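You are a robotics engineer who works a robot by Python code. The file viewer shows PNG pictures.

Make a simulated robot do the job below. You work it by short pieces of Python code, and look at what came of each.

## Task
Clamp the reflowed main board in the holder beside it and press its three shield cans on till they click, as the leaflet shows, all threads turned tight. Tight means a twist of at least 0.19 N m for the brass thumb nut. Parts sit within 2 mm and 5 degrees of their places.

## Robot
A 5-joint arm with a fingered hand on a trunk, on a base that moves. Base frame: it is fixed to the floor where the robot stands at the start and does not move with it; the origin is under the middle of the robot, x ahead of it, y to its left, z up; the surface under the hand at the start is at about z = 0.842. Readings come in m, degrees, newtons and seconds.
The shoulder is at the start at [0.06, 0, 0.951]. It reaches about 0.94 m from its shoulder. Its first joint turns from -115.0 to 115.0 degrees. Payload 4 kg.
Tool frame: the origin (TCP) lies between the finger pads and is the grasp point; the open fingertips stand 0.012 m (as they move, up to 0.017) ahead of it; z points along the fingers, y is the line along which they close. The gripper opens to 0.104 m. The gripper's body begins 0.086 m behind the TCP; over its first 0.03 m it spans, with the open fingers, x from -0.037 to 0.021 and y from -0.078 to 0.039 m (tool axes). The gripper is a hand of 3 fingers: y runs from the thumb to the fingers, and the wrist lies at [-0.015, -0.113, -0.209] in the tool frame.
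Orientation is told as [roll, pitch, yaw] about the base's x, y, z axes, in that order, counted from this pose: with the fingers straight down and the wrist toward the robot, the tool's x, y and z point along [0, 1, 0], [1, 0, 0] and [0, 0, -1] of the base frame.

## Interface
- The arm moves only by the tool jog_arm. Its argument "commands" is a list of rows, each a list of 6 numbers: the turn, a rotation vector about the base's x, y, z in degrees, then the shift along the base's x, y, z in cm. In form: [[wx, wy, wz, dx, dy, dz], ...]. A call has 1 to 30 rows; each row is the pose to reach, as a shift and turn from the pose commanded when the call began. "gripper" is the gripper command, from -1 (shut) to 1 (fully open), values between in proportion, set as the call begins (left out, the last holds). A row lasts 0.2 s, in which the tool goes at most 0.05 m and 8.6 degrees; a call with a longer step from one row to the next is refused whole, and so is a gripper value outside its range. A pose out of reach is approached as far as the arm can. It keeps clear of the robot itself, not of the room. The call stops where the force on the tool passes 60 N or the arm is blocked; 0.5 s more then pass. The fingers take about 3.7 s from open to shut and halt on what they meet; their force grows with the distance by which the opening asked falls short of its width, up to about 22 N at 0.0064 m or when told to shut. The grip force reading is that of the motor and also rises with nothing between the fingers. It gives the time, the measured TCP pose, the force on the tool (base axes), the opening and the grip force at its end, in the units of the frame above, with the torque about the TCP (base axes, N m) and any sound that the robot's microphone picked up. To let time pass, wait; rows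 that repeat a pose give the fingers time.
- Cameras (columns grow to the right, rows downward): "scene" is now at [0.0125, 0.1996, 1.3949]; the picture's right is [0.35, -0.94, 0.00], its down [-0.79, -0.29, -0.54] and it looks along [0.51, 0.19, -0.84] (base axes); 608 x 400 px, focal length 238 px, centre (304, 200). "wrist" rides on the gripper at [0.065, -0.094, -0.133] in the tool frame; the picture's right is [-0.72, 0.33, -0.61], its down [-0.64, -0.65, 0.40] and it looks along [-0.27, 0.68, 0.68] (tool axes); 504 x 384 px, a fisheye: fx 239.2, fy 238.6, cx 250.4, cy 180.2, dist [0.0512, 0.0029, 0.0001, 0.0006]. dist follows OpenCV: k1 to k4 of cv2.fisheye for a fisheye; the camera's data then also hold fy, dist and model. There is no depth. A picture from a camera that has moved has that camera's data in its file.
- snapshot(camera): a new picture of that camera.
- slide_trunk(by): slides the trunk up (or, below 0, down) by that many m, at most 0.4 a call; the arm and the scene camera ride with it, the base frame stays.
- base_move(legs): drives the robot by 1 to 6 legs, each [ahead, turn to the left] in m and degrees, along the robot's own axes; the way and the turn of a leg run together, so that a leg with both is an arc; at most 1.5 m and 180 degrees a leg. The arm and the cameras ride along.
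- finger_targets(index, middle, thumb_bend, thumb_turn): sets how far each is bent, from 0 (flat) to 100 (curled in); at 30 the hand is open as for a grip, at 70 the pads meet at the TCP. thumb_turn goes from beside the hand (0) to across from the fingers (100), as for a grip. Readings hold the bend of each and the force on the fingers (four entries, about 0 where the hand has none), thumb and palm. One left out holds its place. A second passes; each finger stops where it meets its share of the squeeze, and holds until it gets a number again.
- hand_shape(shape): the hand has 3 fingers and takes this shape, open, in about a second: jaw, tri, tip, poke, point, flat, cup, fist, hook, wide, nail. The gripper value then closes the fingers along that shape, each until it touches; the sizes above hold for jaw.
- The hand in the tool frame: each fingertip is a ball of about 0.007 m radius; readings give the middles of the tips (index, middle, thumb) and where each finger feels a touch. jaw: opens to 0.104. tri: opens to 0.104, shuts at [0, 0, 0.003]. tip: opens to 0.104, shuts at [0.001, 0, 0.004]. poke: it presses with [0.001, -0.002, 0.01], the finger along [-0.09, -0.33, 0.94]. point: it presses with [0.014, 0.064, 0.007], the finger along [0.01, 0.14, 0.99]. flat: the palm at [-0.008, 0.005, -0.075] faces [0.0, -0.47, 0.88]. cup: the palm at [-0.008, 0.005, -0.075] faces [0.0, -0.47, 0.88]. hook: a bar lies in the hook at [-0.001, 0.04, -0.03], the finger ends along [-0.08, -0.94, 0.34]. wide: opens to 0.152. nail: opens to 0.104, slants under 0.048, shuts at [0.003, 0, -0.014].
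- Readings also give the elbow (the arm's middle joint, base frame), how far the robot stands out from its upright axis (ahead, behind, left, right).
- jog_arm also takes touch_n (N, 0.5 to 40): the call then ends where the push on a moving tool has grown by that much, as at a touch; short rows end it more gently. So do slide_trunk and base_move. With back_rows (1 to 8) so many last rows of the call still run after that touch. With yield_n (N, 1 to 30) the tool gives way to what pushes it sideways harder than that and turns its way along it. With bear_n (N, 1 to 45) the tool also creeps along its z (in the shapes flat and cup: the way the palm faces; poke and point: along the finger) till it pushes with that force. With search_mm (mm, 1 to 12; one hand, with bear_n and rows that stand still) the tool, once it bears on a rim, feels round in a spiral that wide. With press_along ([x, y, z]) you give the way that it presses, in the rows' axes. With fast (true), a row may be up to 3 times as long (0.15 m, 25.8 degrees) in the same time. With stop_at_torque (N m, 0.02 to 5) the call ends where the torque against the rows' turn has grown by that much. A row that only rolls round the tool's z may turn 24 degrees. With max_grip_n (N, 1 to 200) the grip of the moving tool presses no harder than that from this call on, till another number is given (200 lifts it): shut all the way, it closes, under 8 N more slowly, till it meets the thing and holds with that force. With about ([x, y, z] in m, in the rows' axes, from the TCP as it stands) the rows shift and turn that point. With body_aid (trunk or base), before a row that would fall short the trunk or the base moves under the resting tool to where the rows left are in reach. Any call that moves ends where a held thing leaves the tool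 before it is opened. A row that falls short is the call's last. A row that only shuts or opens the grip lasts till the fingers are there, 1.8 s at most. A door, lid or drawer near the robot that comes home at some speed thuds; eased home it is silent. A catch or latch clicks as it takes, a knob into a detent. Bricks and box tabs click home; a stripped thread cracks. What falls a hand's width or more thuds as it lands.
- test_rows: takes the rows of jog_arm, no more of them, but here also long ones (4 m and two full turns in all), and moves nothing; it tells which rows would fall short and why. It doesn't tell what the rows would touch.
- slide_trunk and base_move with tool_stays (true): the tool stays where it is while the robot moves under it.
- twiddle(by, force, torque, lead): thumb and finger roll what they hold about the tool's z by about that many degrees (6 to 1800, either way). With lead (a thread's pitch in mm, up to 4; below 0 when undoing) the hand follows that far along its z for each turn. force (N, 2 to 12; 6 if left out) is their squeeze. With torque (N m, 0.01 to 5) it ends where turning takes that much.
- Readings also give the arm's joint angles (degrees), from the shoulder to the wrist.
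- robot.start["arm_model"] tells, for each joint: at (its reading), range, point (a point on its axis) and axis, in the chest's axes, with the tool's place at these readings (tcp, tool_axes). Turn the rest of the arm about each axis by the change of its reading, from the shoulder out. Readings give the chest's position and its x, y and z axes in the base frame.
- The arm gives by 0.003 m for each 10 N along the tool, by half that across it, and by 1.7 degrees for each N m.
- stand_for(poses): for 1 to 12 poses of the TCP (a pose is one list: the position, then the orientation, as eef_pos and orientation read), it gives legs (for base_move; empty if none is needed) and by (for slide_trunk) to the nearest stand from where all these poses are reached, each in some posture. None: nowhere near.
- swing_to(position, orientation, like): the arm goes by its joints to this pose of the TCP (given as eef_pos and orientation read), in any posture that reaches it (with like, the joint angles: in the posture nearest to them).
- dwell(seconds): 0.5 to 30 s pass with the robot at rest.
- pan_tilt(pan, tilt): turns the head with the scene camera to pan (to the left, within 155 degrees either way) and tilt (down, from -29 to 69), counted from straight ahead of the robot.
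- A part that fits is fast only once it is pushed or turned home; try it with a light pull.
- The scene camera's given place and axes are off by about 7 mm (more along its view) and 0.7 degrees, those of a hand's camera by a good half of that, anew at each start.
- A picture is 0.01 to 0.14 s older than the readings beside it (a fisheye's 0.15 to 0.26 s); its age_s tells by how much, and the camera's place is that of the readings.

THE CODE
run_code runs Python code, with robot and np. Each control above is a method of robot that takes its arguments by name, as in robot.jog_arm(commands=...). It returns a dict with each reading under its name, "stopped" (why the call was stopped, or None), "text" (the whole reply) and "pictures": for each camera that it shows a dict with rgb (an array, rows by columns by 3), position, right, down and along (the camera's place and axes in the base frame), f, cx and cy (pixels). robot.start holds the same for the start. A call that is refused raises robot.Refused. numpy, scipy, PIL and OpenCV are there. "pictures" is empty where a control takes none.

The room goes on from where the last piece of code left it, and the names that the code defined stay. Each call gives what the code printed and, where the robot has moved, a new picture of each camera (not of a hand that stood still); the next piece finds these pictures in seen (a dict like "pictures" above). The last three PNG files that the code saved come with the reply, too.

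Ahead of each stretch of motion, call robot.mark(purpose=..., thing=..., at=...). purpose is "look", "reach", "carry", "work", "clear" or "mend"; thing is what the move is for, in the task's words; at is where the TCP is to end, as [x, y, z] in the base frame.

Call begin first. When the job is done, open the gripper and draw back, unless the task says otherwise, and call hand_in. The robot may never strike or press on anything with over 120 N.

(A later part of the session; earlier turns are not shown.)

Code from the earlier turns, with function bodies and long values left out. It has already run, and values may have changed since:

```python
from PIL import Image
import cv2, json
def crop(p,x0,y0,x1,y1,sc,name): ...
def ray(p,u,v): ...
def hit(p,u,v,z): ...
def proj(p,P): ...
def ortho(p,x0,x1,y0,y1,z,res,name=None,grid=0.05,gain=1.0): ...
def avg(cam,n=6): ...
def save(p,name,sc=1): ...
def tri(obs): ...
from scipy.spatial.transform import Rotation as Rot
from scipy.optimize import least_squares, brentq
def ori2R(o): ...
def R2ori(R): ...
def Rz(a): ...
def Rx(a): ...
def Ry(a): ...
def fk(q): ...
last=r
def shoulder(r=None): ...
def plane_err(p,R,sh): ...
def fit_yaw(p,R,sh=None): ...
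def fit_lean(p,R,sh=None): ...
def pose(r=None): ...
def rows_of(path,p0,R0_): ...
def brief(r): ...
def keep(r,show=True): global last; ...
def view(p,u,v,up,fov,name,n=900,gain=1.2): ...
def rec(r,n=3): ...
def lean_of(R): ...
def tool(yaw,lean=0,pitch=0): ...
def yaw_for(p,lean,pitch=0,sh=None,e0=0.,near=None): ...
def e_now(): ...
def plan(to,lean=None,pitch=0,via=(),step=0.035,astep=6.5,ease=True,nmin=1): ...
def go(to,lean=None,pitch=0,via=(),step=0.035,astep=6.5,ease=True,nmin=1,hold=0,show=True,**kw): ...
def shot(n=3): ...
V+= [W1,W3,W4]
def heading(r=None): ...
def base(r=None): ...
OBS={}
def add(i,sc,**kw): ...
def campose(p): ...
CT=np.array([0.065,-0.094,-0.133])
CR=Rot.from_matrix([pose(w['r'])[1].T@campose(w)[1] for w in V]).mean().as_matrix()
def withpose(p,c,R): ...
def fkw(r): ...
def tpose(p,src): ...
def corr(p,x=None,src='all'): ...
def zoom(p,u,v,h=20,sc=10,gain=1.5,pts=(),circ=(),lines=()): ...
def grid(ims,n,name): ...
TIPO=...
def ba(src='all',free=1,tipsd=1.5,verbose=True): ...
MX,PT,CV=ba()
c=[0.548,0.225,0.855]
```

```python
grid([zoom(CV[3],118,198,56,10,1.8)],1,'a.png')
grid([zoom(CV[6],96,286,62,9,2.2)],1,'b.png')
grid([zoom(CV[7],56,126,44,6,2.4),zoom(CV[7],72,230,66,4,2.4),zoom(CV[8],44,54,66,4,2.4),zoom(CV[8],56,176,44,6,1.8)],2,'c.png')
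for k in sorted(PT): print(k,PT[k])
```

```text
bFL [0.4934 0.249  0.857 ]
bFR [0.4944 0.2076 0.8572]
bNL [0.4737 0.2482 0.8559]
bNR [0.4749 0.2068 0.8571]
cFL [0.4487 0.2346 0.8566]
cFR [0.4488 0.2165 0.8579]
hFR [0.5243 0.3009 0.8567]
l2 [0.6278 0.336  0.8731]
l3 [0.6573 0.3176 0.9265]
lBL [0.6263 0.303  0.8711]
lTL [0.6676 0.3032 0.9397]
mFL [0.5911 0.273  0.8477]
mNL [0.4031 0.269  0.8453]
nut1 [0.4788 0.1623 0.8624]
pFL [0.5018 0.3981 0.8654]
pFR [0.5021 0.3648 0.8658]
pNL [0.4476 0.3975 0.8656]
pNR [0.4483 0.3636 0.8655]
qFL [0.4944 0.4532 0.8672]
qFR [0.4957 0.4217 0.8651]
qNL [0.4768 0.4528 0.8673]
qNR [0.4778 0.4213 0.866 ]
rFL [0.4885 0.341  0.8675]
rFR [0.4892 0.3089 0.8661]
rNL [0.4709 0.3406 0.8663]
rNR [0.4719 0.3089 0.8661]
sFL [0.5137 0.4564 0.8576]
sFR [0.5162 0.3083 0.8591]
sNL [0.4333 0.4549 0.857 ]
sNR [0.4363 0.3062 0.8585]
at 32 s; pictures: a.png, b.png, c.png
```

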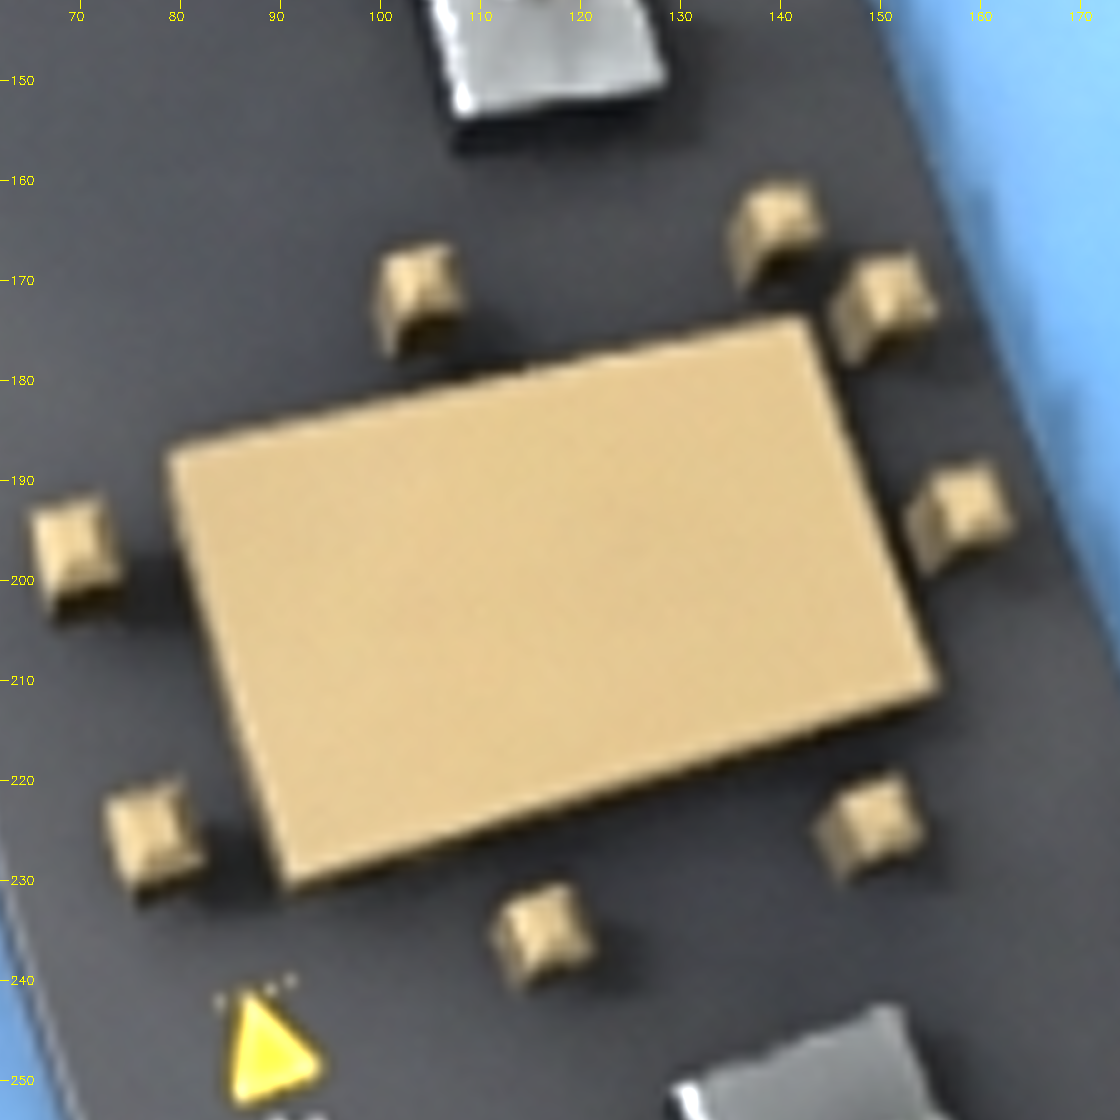

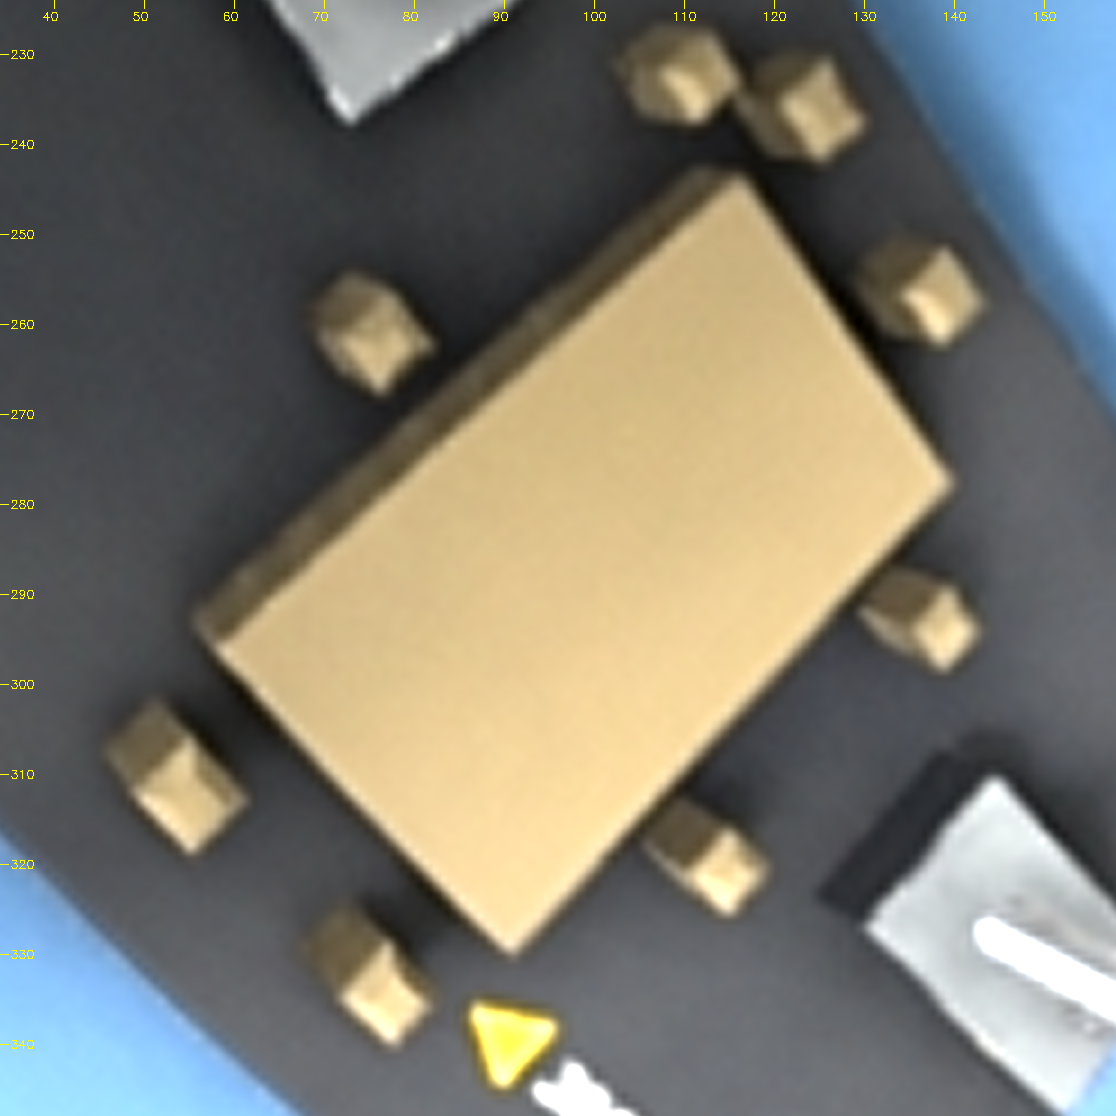

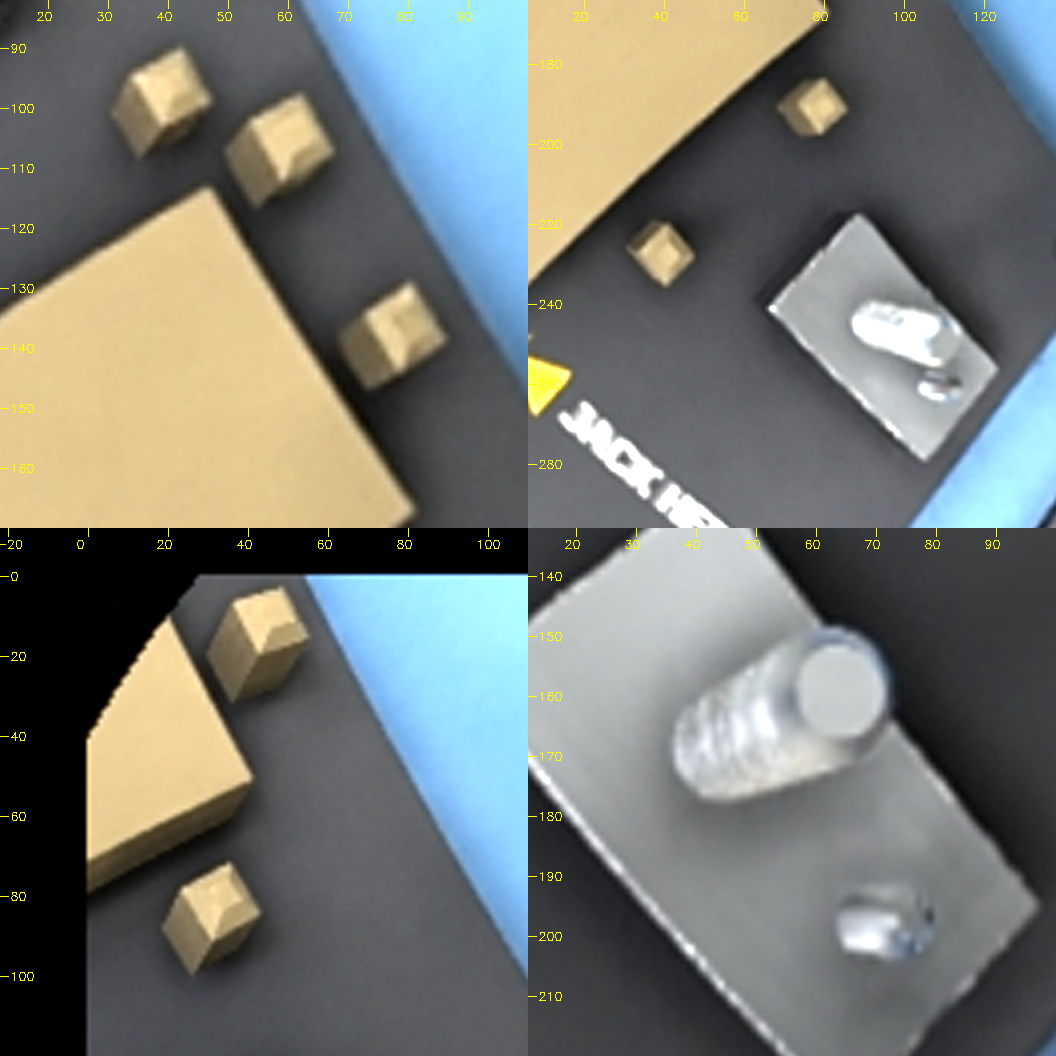

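```python
grid([zoom(CV[0],62,110,50,10,1.6)],1,'a.png')
grid([zoom(CV[4],204,282,50,10,1.6)],1,'b.png')
grid([zoom(CV[0],62,62,20,10,1.3),zoom(CV[3],115,137,20,10,1.3),zoom(CV[4],208,221,20,10,1.3),zoom(CV[0],88,158,20,10,1.3),zoom(CV[3],150,266,20,10,1.3),zoom(CV[4],236,340,20,10,1.3),zoom(CV[6],74,208,20,10,1.6),zoom(CV[6],150,332,20,10,1.6),zoom(CV[7],102,252,20,10,1.6)],3,'c.png')
```

```text
at 32 s; pictures: a.png, b.png, c.png
```

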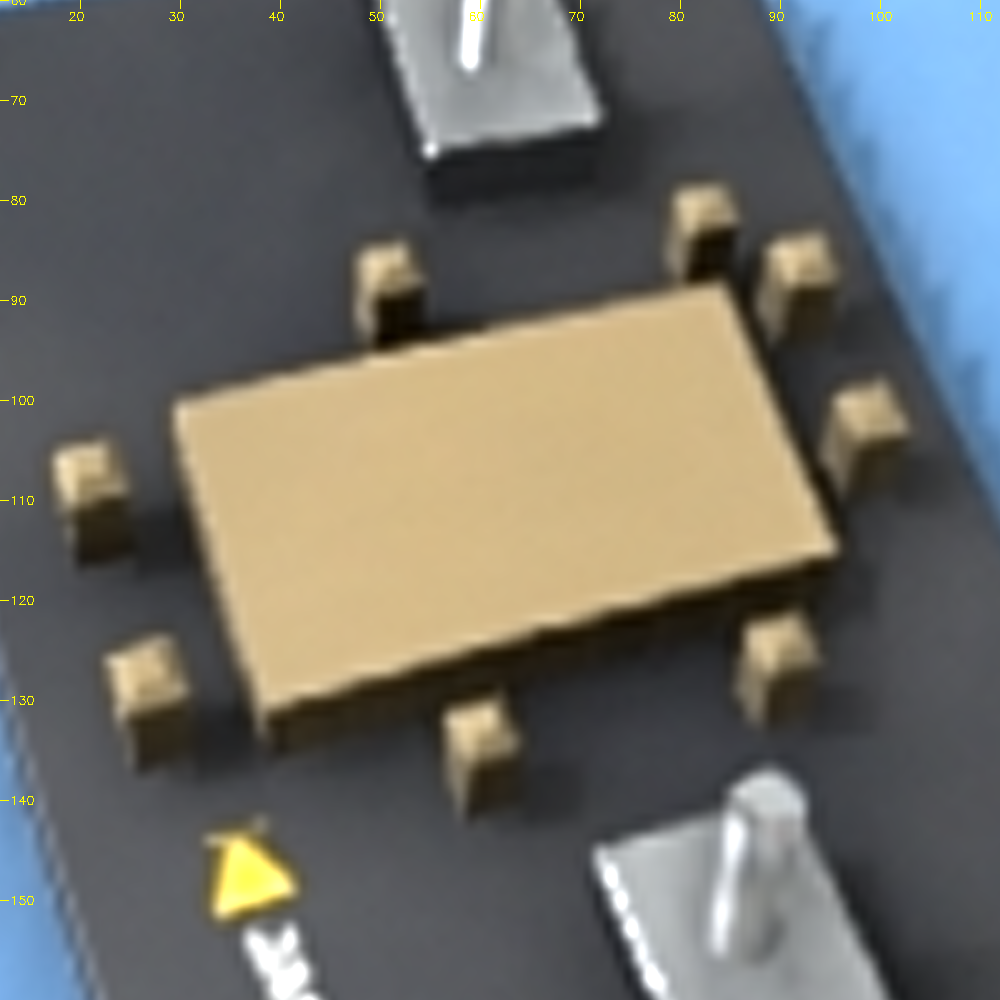

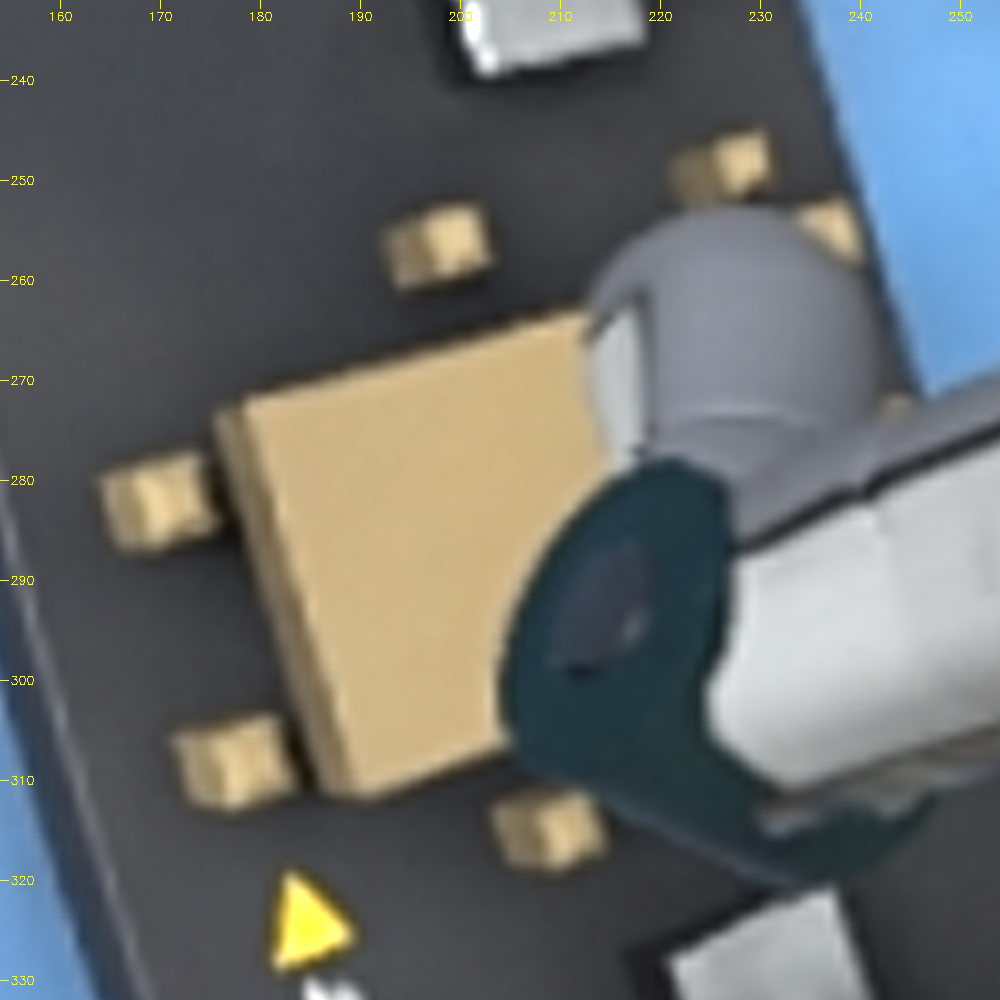

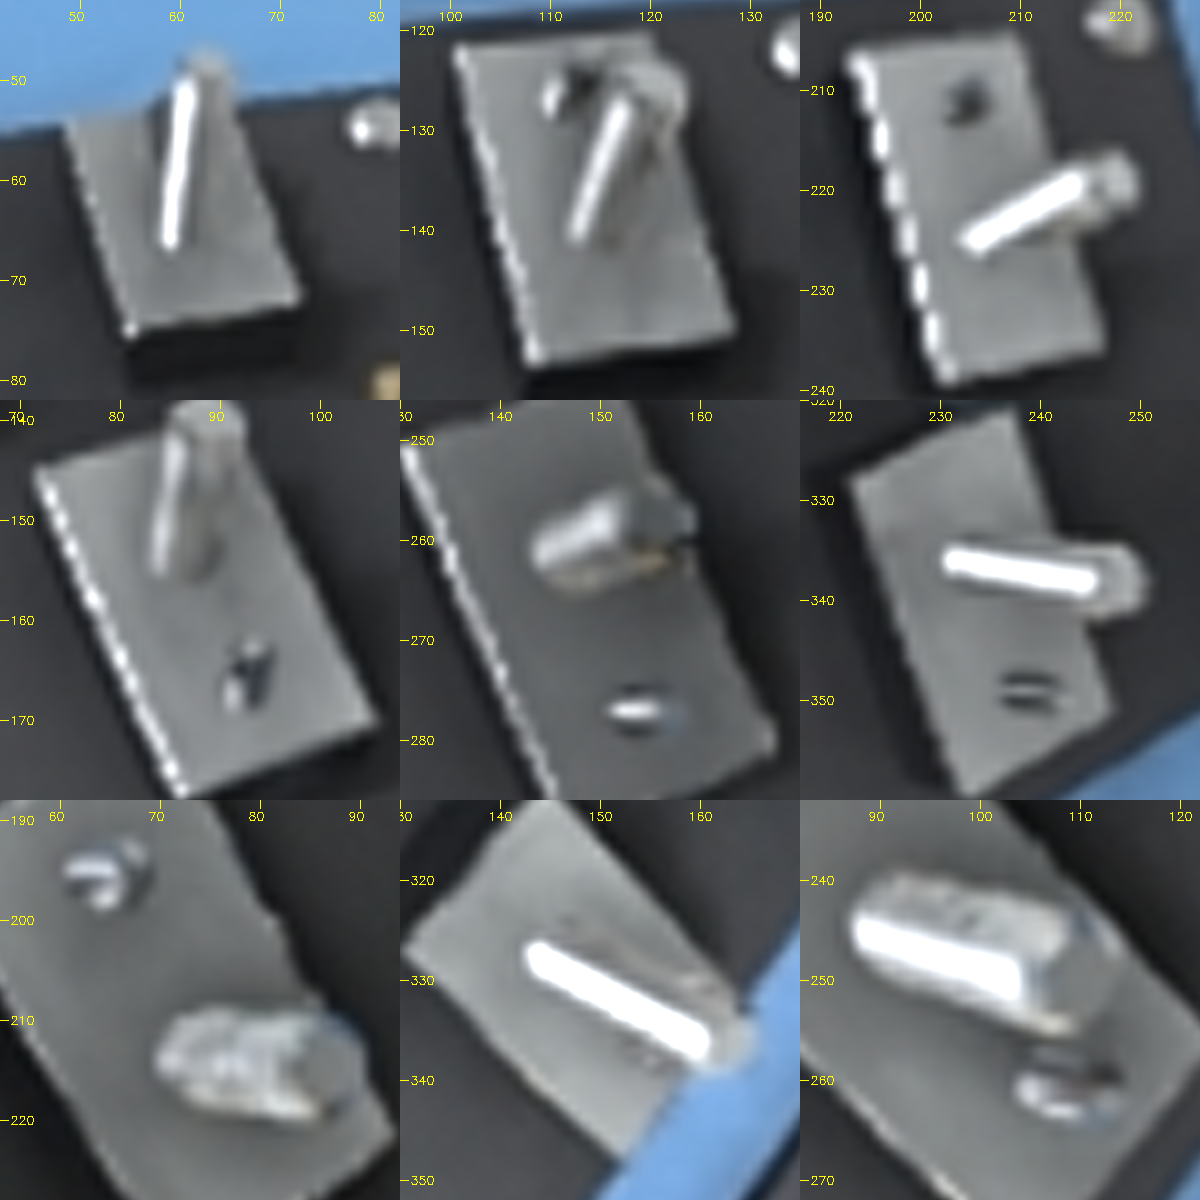

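```python
def addp(i,**kw):
    for k,v in kw.items(): OBS[(i,k)]=np.array(v,float)
addp(3,pNL=(78.8,187),pFL=(142.8,173.2),pFR=(156,211.2),pNR=(90.6,231.2),P1=(69.4,196.9),P2=(77.2,225.1),P3=(117,235),P4=(150.3,223.5),P5=(159.2,192.1),P6=(151.6,170.9),P7=(140.2,163.2),P8=(104.2,170),tri=(88.4,247.2),
     qNR=(107.6,153.9),qFR=(128.8,150.3),qNL=(100.3,121.2),qFL=(120.2,120),rNL=(129.2,250.4),rFL=(151.6,242.3),rFR=(167.8,281.4),stL=(120.2,125.8),stR=(156,257.8),piR=(153.3,277.2))
addp(6,pNL=(57.7,296.4),pFL=(116,243.3),pFR=(140.1,277.7),pNR=(90.8,330.5),P1=(55.1,313),P2=(77,335.4),P3=(114.9,321.6),P4=(138.7,294.5),P5=(138.9,257.2),P6=(125.4,236.6),P7=(111.2,232.9),P8=(76.4,262.3),tri=(90.3,339.5),
     qNR=(72.6,238.2),qFR=(93.4,221),rNL=(129.8,327),rFL=(144.6,309.9),stL=(86.4,215),stR=(162.6,336.3),piL=(63.3,195.3))
addp(0,pNL=(29.2,100.2),pFL=(84.5,88.3),pFR=(96,115),pNR=(38.3,131.2),P1=(20.7,106.8),P2=(26.7,126.6),P3=(60.3,132.5),P4=(90.3,124),P5=(99.3,100.8),P6=(92.4,85.6),P7=(82.5,80.6),P8=(50.8,86.4),tri=(36.7,147.8),
     qNR=(54.6,75.8),qFR=(72.3,72.2),qNL=(48.3,54.2),rNL=(71.3,144.6),rFR=(106,170.3),rNR=(86,178.3),stL=(62.9,48.8),stR=(89,139.8),piR=(92.4,167.3))
addp(4,pNL=(178.2,272.1),pNR=(190.6,312),P1=(170.8,281.8),P2=(178.8,308.2),P3=(211,315),P8=(199.7,255.7),P7=(228.4,247.8),tri=(184.5,324.6),qNL=(192.7,206.3),qFL=(209.8,204.2),qFR=(218.6,236.2),qNR=(202,239.7),
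     rNL=(220.8,328),rFL=(237.2,320.7),rFR=(247.5,351.3),rNR=(232.6,360.2),stL=(219.2,219.1),stR=(248.4,338),piL=(204.2,211.6),piR=(237.8,349.1))
addp(7,pFL=(47,112.7),pFR=(81.3,167),P7=(40.6,95.8),P6=(61,103.6),P5=(80.6,135.7),P4=(78.8,190.6),P3=(40.4,227.5),rNL=(65.6,241),rFL=(88.6,217.2),rFR=(123.3,256.3),rNR=(105,279.3),stR=(108.7,249.7),piR=(106.3,259.9))
addp(8,pFR=(41.3,50.3),P5=(46.2,10.2),P4=(34,80.5),stR=(64.2,159),piR=(68.5,198.2),rFR=(97.5,195.3))
addp(0,BFL=(198.4,193.5),BNL=(166.3,211.6),BNR=(198,260.2),BMR=(214.8,262.5),BFR=(235.8,243.5),BST=(214,211),K1=(199,205.8),K2=(189,210.4),K3=(206.8,223.2),K4=(192.8,231),K5=(198.3,245.5),F1=(198.8,197.7),F2=(181,207.8),F3=(194.2,240.3))
addp(3,BNR=(250,363),BMR=(264.3,363.6),BFR=(283.7,342.8),BST=(266.8,312.2),K3=(261.3,325.2),K4=(247.6,335),K5=(251.2,349),F3=(248.4,344.3))
addp(7,BFL=(208.8,226),BNL=(185.2,263),BST=(220.8,238.5),K1=(209.7,239.6),K2=(203.6,249.3),F1=(209.6,231.2),F2=(198,250))
addp(8,BFL=(220.2,174.6),BNL=(190.8,221),BMR=(242.5,261),BFR=(255.8,227),BST=(236.6,194.3),K1=(223.3,192.8),K2=(215,204.8),K3=(232.6,214.8),K4=(222.2,232.4),K5=(228.6,248.6),F1=(222.4,180.6),F2=(207.2,205.6),F3=(225,244.2))
addp(6,BNL=(201.6,329.7),BNR=(219.8,350.3),BMR=(228.4,345.2),BFR=(239.4,325),K2=(215,318.6),K3=(225,321.6),K4=(218.2,332.6),K5=(220.4,341.2))
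MX,PT,CV=ba()
for k in sorted(PT): print(k,PT[k],max(np.abs(proj(CV[i],PT[k])-OBS[(i,k)]).max() for i,j in OBS if j==k).round(1))
grid([ortho(CV[3],0.425,0.525,0.295,0.465,0.8675,0.00015,grid=0.01,gain=1.5)],1,'a.png')
grid([ortho(CV[i],0.515,0.585,0.185,0.27,PT['BFL'][2],0.00015,grid=0.01,gain=1.5) for i in(0,8)],2,'b.png')
```

```text
rms 0.3231203861803672 mount [5.3757 2.7206 9.4004] [-0.1123  0.0345 -0.1382] sd [0.694  0.7326 0.9609]
tips [[-1.0, 0.5], [-1.3, -2.2], [1.3, -5.2], [0.1, 0.1], [-1.4, 0.9]]
[[-0.258   0.0363 -0.0023 -0.6887 -1.1513 -0.8771]
 [ 0.1154  1.1749  0.9593 -1.0564  0.6756 -2.1364]
 [ 0.2289  0.566   0.2293 -1.0091  1.9638  3.7566]
 [ 0.3371 -0.6717 -0.6183 -1.8139 -0.2268  0.5154]
 [ 0.2026 -0.4244 -1.2715  3.9566  0.0034 -1.9066]
 [-0.0812  0.4063 -0.023   1.3983 -0.4395  1.2638]]
BFL [0.5672 0.2576 0.8568] 0.4
BFR [0.5746 0.1935 0.8565] 0.3
BMR [0.5414 0.1916 0.8561] 0.8
BNL [0.5253 0.2563 0.8565] 0.6
BNR [0.5281 0.2032 0.8558] 0.3
BST [0.5726 0.2343 0.8564] 0.7
F1 [0.5646 0.2538 0.8577] 0.4
F2 [0.5415 0.253  0.8573] 0.8
F3 [0.5354 0.2206 0.8571] 0.3
K1 [0.5605 0.2466 0.8566] 0.4
K2 [0.5478 0.2473 0.8569] 0.3
K3 [0.5573 0.2277 0.8572] 0.5
K4 [0.5395 0.2287 0.8571] 0.7
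K5 [0.5361 0.2145 0.8569] 0.3
P1 [0.4386 0.3911 0.8673] 0.6
P2 [0.439  0.3692 0.8678] 0.5
P3 [0.465  0.3548 0.8677] 0.3
P4 [0.493  0.3556 0.8679] 0.7
P5 [0.5104 0.3789 0.8678] 0.9
P6 [0.5098 0.399  0.868 ] 0.4
P7 [0.5019 0.4079 0.8675] 0.5
P8 [0.4699 0.4071 0.8674] 0.1
bFL [0.4934 0.2491 0.857 ] 0.4
bFR [0.4946 0.2076 0.8571] 0.4
bNL [0.4738 0.2482 0.8559] 0.3
bNR [0.4751 0.2067 0.857 ] 0.2
cFL [0.4488 0.2345 0.8565] 0.6
cFR [0.4489 0.2164 0.8577] 1.1
hFR [0.5243 0.301  0.8568] 0.6
l2 [0.6277 0.3364 0.8732] 0.6
l3 [0.6575 0.3179 0.9265] 0.3
lBL [0.6265 0.3033 0.871 ] 1.7
lTL [0.6679 0.3036 0.9398] 0.8
mFL [0.5912 0.2732 0.8477] 0.6
mNL [0.403  0.2689 0.845 ] 0.3
nut1 [0.4792 0.1621 0.8621] 1.2
pFL [0.5015 0.3987 0.866 ] 0.4
pFR [0.5019 0.3646 0.8666] 0.5
pNL [0.4471 0.3975 0.866 ] 0.3
pNR [0.4479 0.3633 0.866 ] 0.8
piL [0.4855 0.4467 0.8676] 0.3
piR [0.4799 0.316  0.8667] 0.5
qFL [0.4942 0.4534 0.8674] 0.3
qFR [0.4951 0.4218 0.8667] 0.6
qNL [0.4762 0.4531 0.8667] 2.5
qNR [0.4766 0.4209 0.8666] 0.5
rFL [0.4884 0.341  0.8671] 0.7
rFR [0.4891 0.3091 0.867 ] 0.5
rNL [0.4705 0.3406 0.8668] 1.1
rNR [0.4715 0.309  0.8669] 0.5
sFL [0.5133 0.4564 0.8581] 0.4
sFR [0.5162 0.3084 0.8591] 0.4
sNL [0.433  0.4546 0.8578] 0.2
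sNR [0.4363 0.3062 0.8586] 0.5
stL [0.4856 0.4331 0.8886] 0.3
stR [0.4798 0.3291 0.8887] 0.9
tri [0.4431 0.3532 0.8581] 0.2
at 32 s; pictures: a.png, b.png
```

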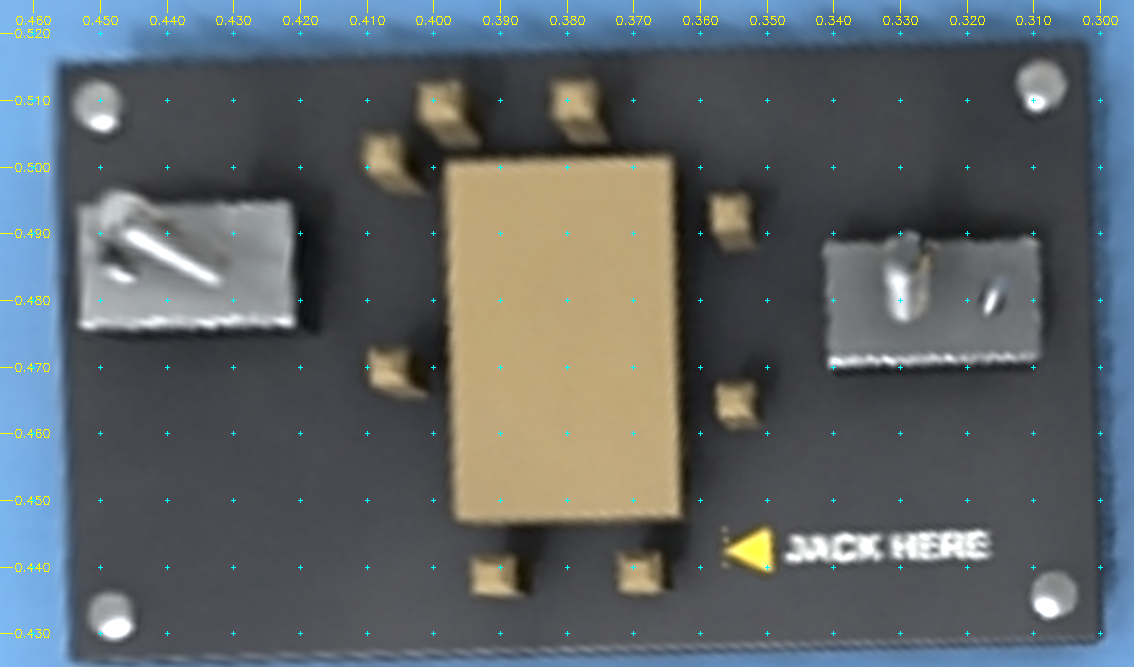

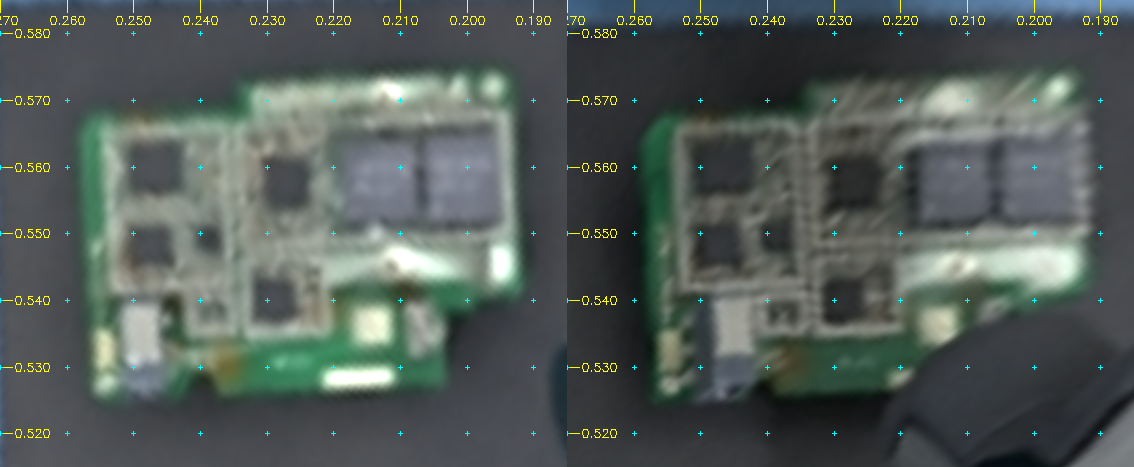

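```python
def cur(r=None):
    r=r or last; L=[pose(r),fkw(r)]; ws=[1,2]
    w=r['pictures'].get('wrist') if r.get('pictures') else None
    if w is None and r is last: w=robot.snapshot(camera='wrist')['pictures']['wrist']
    if w is not None: L.append(tpose(w,'cam')); ws.append(1)
    return np.average([a for a,_ in L],0,ws),Rot.from_matrix([b for _,b in L]).mean(np.array(ws,float)).as_matrix()
def e_now():
    p,R=cur(); return plane_err(p,R,shoulder())
def solve(P,G,yaw=None,lean=None,pitch=0,sh=None,e0=None):
    "TCP pose that puts tool point G at P, with either the yaw or the lean given"
    sh=shoulder() if sh is None else sh; e0=e_now() if e0 is None else e0; P=np.array(P,float);G=np.array(G,float)
    def f(y,l):
        R=tool(y,l,pitch); return plane_err(P-R@G,R,sh)-e0
    if lean is None: lean=brentq(lambda l:f(yaw,l),-65,65)
    else:
        n=yaw_for(P,lean,pitch,sh); yaw=brentq(lambda y:f(y,lean),n-30,n+30)
    return P-tool(yaw,lean,pitch)@G,yaw,lean
def plan(to,lean=None,pitch=0,via=(),step=0.035,astep=6.5,ease=True,nmin=1):
    p0,Rc=cur(); y0,pi0,l0=lean_of(Rc); e0=plane_err(p0,Rc,shoulder()); lean=l0 if lean is None else lean; pitch=pi0 if pitch is None else pitch
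    C=[p0]+[np.array(v,float) for v in via]+[np.array(to,float)]
    def bez(t):
        P=C
        while len(P)>1: P=[a+(b-a)*t for a,b in zip(P[:-1],P[1:])]
        return P[0]
    for n in range(nmin,31):
        path=[]
        for t in np.linspace(0,1,n+1)[1:]:
            e=0.5*t+0.5*t*t*(3-2*t) if ease else t
            p=bez(e); l=l0+(lean-l0)*e; pi=pi0+(pitch-pi0)*e
            path.append((p,tool(yaw_for(p,l,pi,e0=e0),l,pi)))
        q=[(p0,Rc)]+path
        if all(np.linalg.norm(a[0]-b[0])<=step and np.degrees(Rot.from_matrix(a[1]@b[1].T).magnitude())<=astep for a,b in zip(q[:-1],q[1:])): break
    return rows_of(path,p0,Rc)
def gog(P,G,yaw=None,lean=None,pitch=0,via=(),**kw):
    t,y,l=solve(P,G,yaw,lean,pitch); off=t-np.array(P)
    r=go(t,l,pitch,via=[np.array(v)+off for v in via],**kw)
    p,R=cur(); print('   G at',p+R@np.array(G),'yaw,pitch,lean',np.round(lean_of(R),2)); return r
GN=np.array([0.0003,-0.0003,-0.0113])
robot.mark(purpose='reach',thing='reflowed main board',at=list(solve([0.5502,0.2185,0.8595],GN,yaw=1.4)[0]))
r=gog([0.5502,0.2185,0.8595],GN,yaw=1.4,via=[[0.5502,0.2185,0.876]],step=0.005,gripper=0.12,touch_n=3)
w=shot(); 
BO=[PT[k] for k in('BFL','BNL','BNR','BMR','BFR','BST')]
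grid([zoom(corr(w),230,220,62,8,2.0,lines=[proj(corr(w),BO)])],1,'a.png')
```

```text
time_s 33.5 | stopped None | eef_pos [0.5516, 0.2137, 0.8495] | orientation [-28.0, 0.1, 1.5] | force [-1.0, -0.1, 0.9] | moment [0.0, -0.01, 0.03] | finger_gap 0.058 | grasp_force 0.1 | bend [52.0, 93.0, 38.0, 100.0] | finger forces [0.0, 0.0, 0.0, 0.0, 0.5, 0.0] | fingertips [[0.0001, 0.0357, -0.0075], [-0.0089, -0.0041, -0.0467], [0.0002, -0.0366, -0.0069]] | joint angles [-59.2, 29.9, 0.0, 97.2, 0.0, 7.8, -41.5] | robot x, y, heading [-0.0024, 0.6096, -89.8] | chest position [-0.0014, 0.6111, 0.9509]
   EXTRA {'touch': [None, None, [0.0059, -0.0362, 0.0021]], "joints allow a turn about the tool's z of": [0.0, 0.0]}
   G at [0.5511 0.2181 0.8597] yaw,pitch,lean [  1.48   0.07 -28.  ]
at 34 s; pictures: scene, wrist, a.png
```

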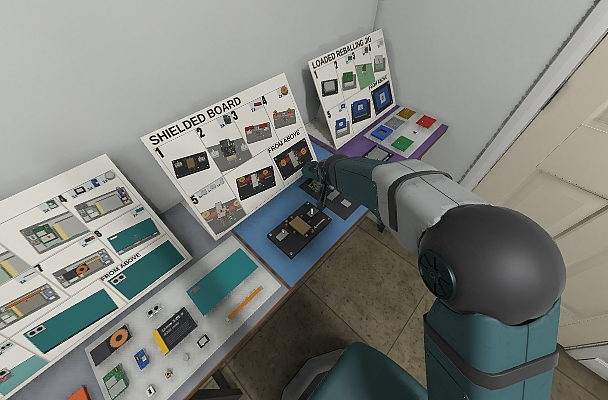

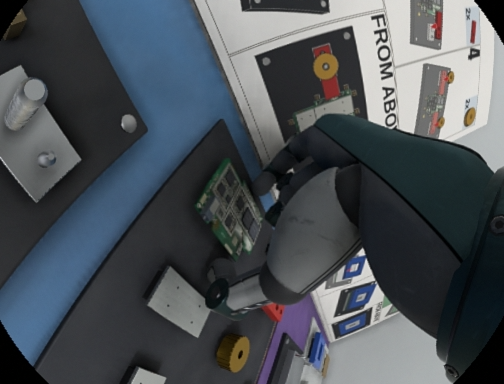

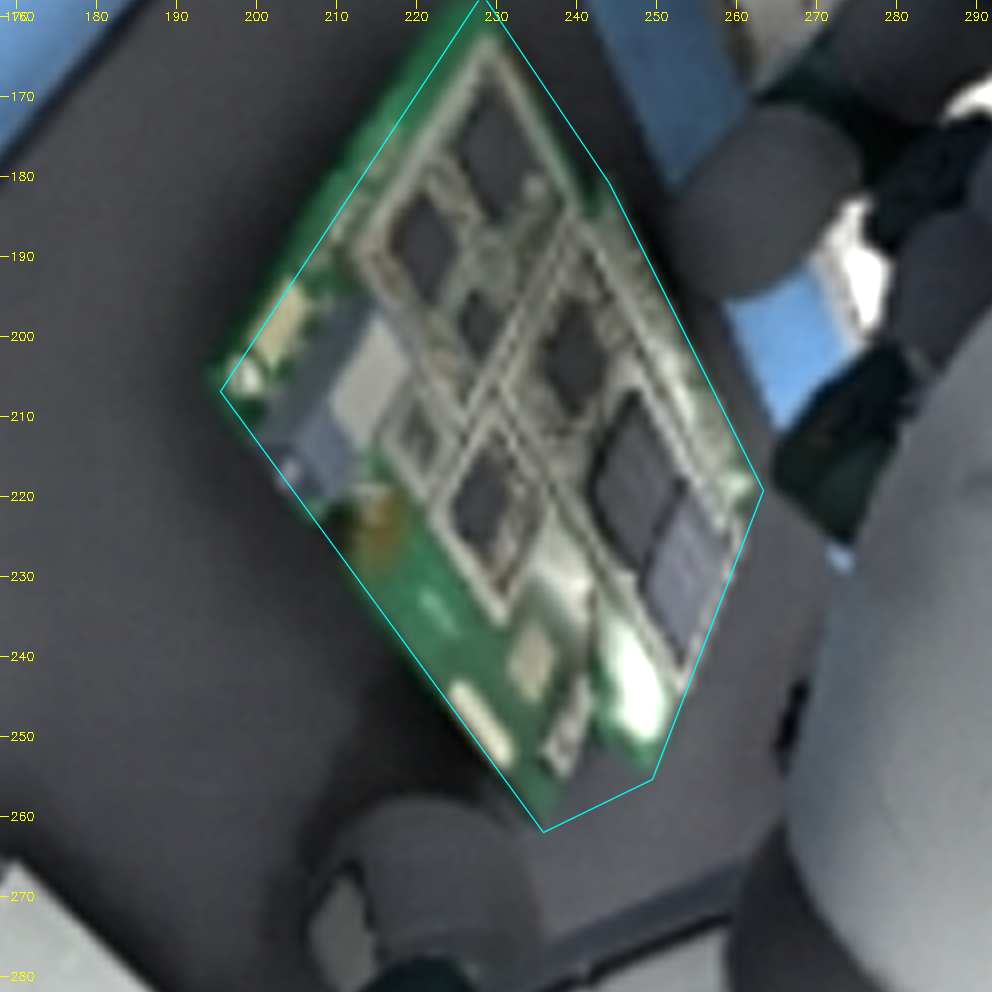

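```python
r=keep(robot.jog_arm(commands=[[0]*6]*2,gripper=-1,max_grip_n=7))
def touches(r=None):
    r=r or last; p,R=cur(r)
    for t,c in zip(r.get('touch') or [],r['fingertips']):
        if t is not None: print('   touch world',p+R@np.array(t),'rel. to tip (world axes, mm)',R@(np.array(t)-c)*1e3)
touches()
w=shot(); grid([zoom(corr(w),230,220,62,8,2.0,lines=[proj(corr(w),BO)])],1,'a.png')
```

```text
time_s 35.4 | stopped None | eef_pos [0.5514, 0.2141, 0.8495] | orientation [-28.0, 0.0, 1.4] | force [-0.4, -0.2, 0.1] | moment [0.01, 0.04, 0.05] | finger_gap 0.0395 | grasp_force 6.9 | bend [66.0, 98.0, 43.0, 100.0] | finger forces [5.4, 0.0, 0.0, 0.0, 5.5, 0.1] | fingertips [[0.0012, 0.0263, -0.0144], [-0.0093, -0.0036, -0.0538], [0.0013, -0.0279, -0.0135]] | joint angles [-59.2, 29.9, 0.0, 97.3, 0.0, 7.7, -41.4] | robot x, y, heading [-0.0024, 0.6096, -89.8] | chest position [-0.0014, 0.6111, 0.9509]
   EXTRA {'mean force': [-0.01, 0.15, 0.2], 'touch': [[0.003, 0.0224, -0.0064], None, [0.0045, -0.0228, -0.0075]], "joints allow a turn about the tool's z of": [0.0, 0.0]}
   touch world [0.5736 0.219  0.8539] rel. to tip (world axes, mm) [-3.8458 -2.2567 -7.91  ]
   touch world [0.5284 0.2197 0.8542] rel. to tip (world axes, mm) [ 5.0981  0.138  -6.8   ]
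at 35 s; pictures: scene, wrist, a.png
```

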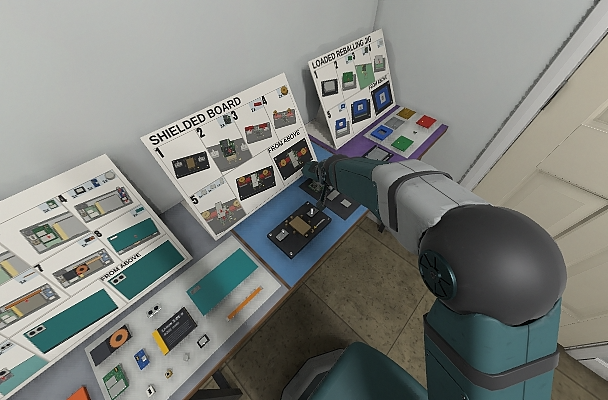

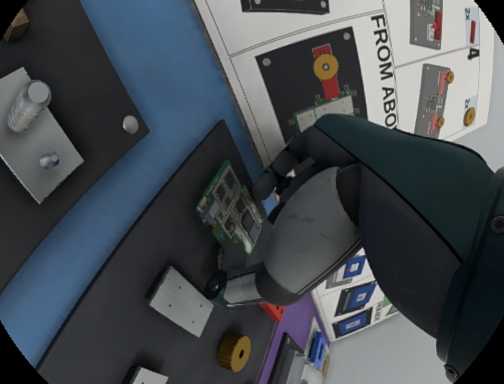

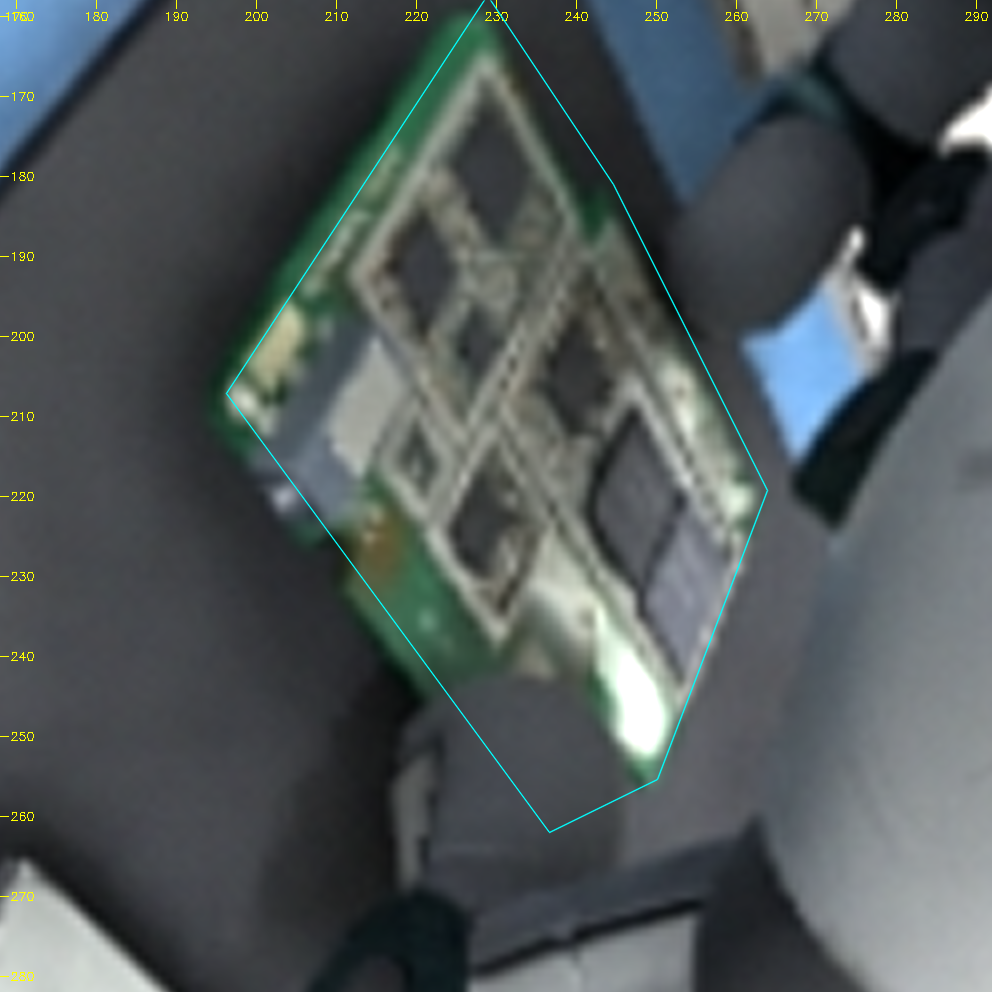

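```python
robot.mark(purpose='carry',thing='reflowed main board',at=[0.487,0.381,0.861])
r=keep(robot.jog_arm(commands=[[0,0,0,0,0,z] for z in(0.2,0.6,1.2,2.0,2.8)]))
touches()
w=shot(); grid([zoom(corr(w),230,220,62,8,2.0),zoom(corr(V[-2]),230,220,62,8,2.0)],1,'a.png')
```

```text
time_s 36.8 | stopped None | eef_pos [0.5504, 0.213, 0.8781] | orientation [-28.0, 0.0, 1.4] | force [0.4, 0.0, -0.1] | moment [-0.01, 0.01, 0.0] | finger_gap 0.0395 | grasp_force 6.6 | bend [66.0, 100.0, 43.0, 100.0] | finger forces [5.2, 0.0, 0.0, 0.0, 5.4, 0.1] | fingertips [[0.0012, 0.0263, -0.0144], [-0.0089, -0.0023, -0.0578], [0.0013, -0.0279, -0.0135]] | joint angles [-59.2, 27.7, 0.0, 95.8, 0.0, 11.4, -41.4] | robot x, y, heading [-0.0024, 0.6096, -89.8] | chest position [-0.0014, 0.6111, 0.9509]
   EXTRA {'touch': [[0.0034, 0.0228, -0.0064], None, [0.0051, -0.0232, -0.0074]], "joints allow a turn about the tool's z of": [0.0, 0.0]}
   touch world [0.5736 0.2191 0.8816] rel. to tip (world axes, mm) [-3.4554 -1.8935 -8.0972]
   touch world [0.5276 0.2199 0.8817] rel. to tip (world axes, mm) [ 4.6859  0.6105 -7.17  ]
at 37 s; pictures: scene, wrist, a.png
```

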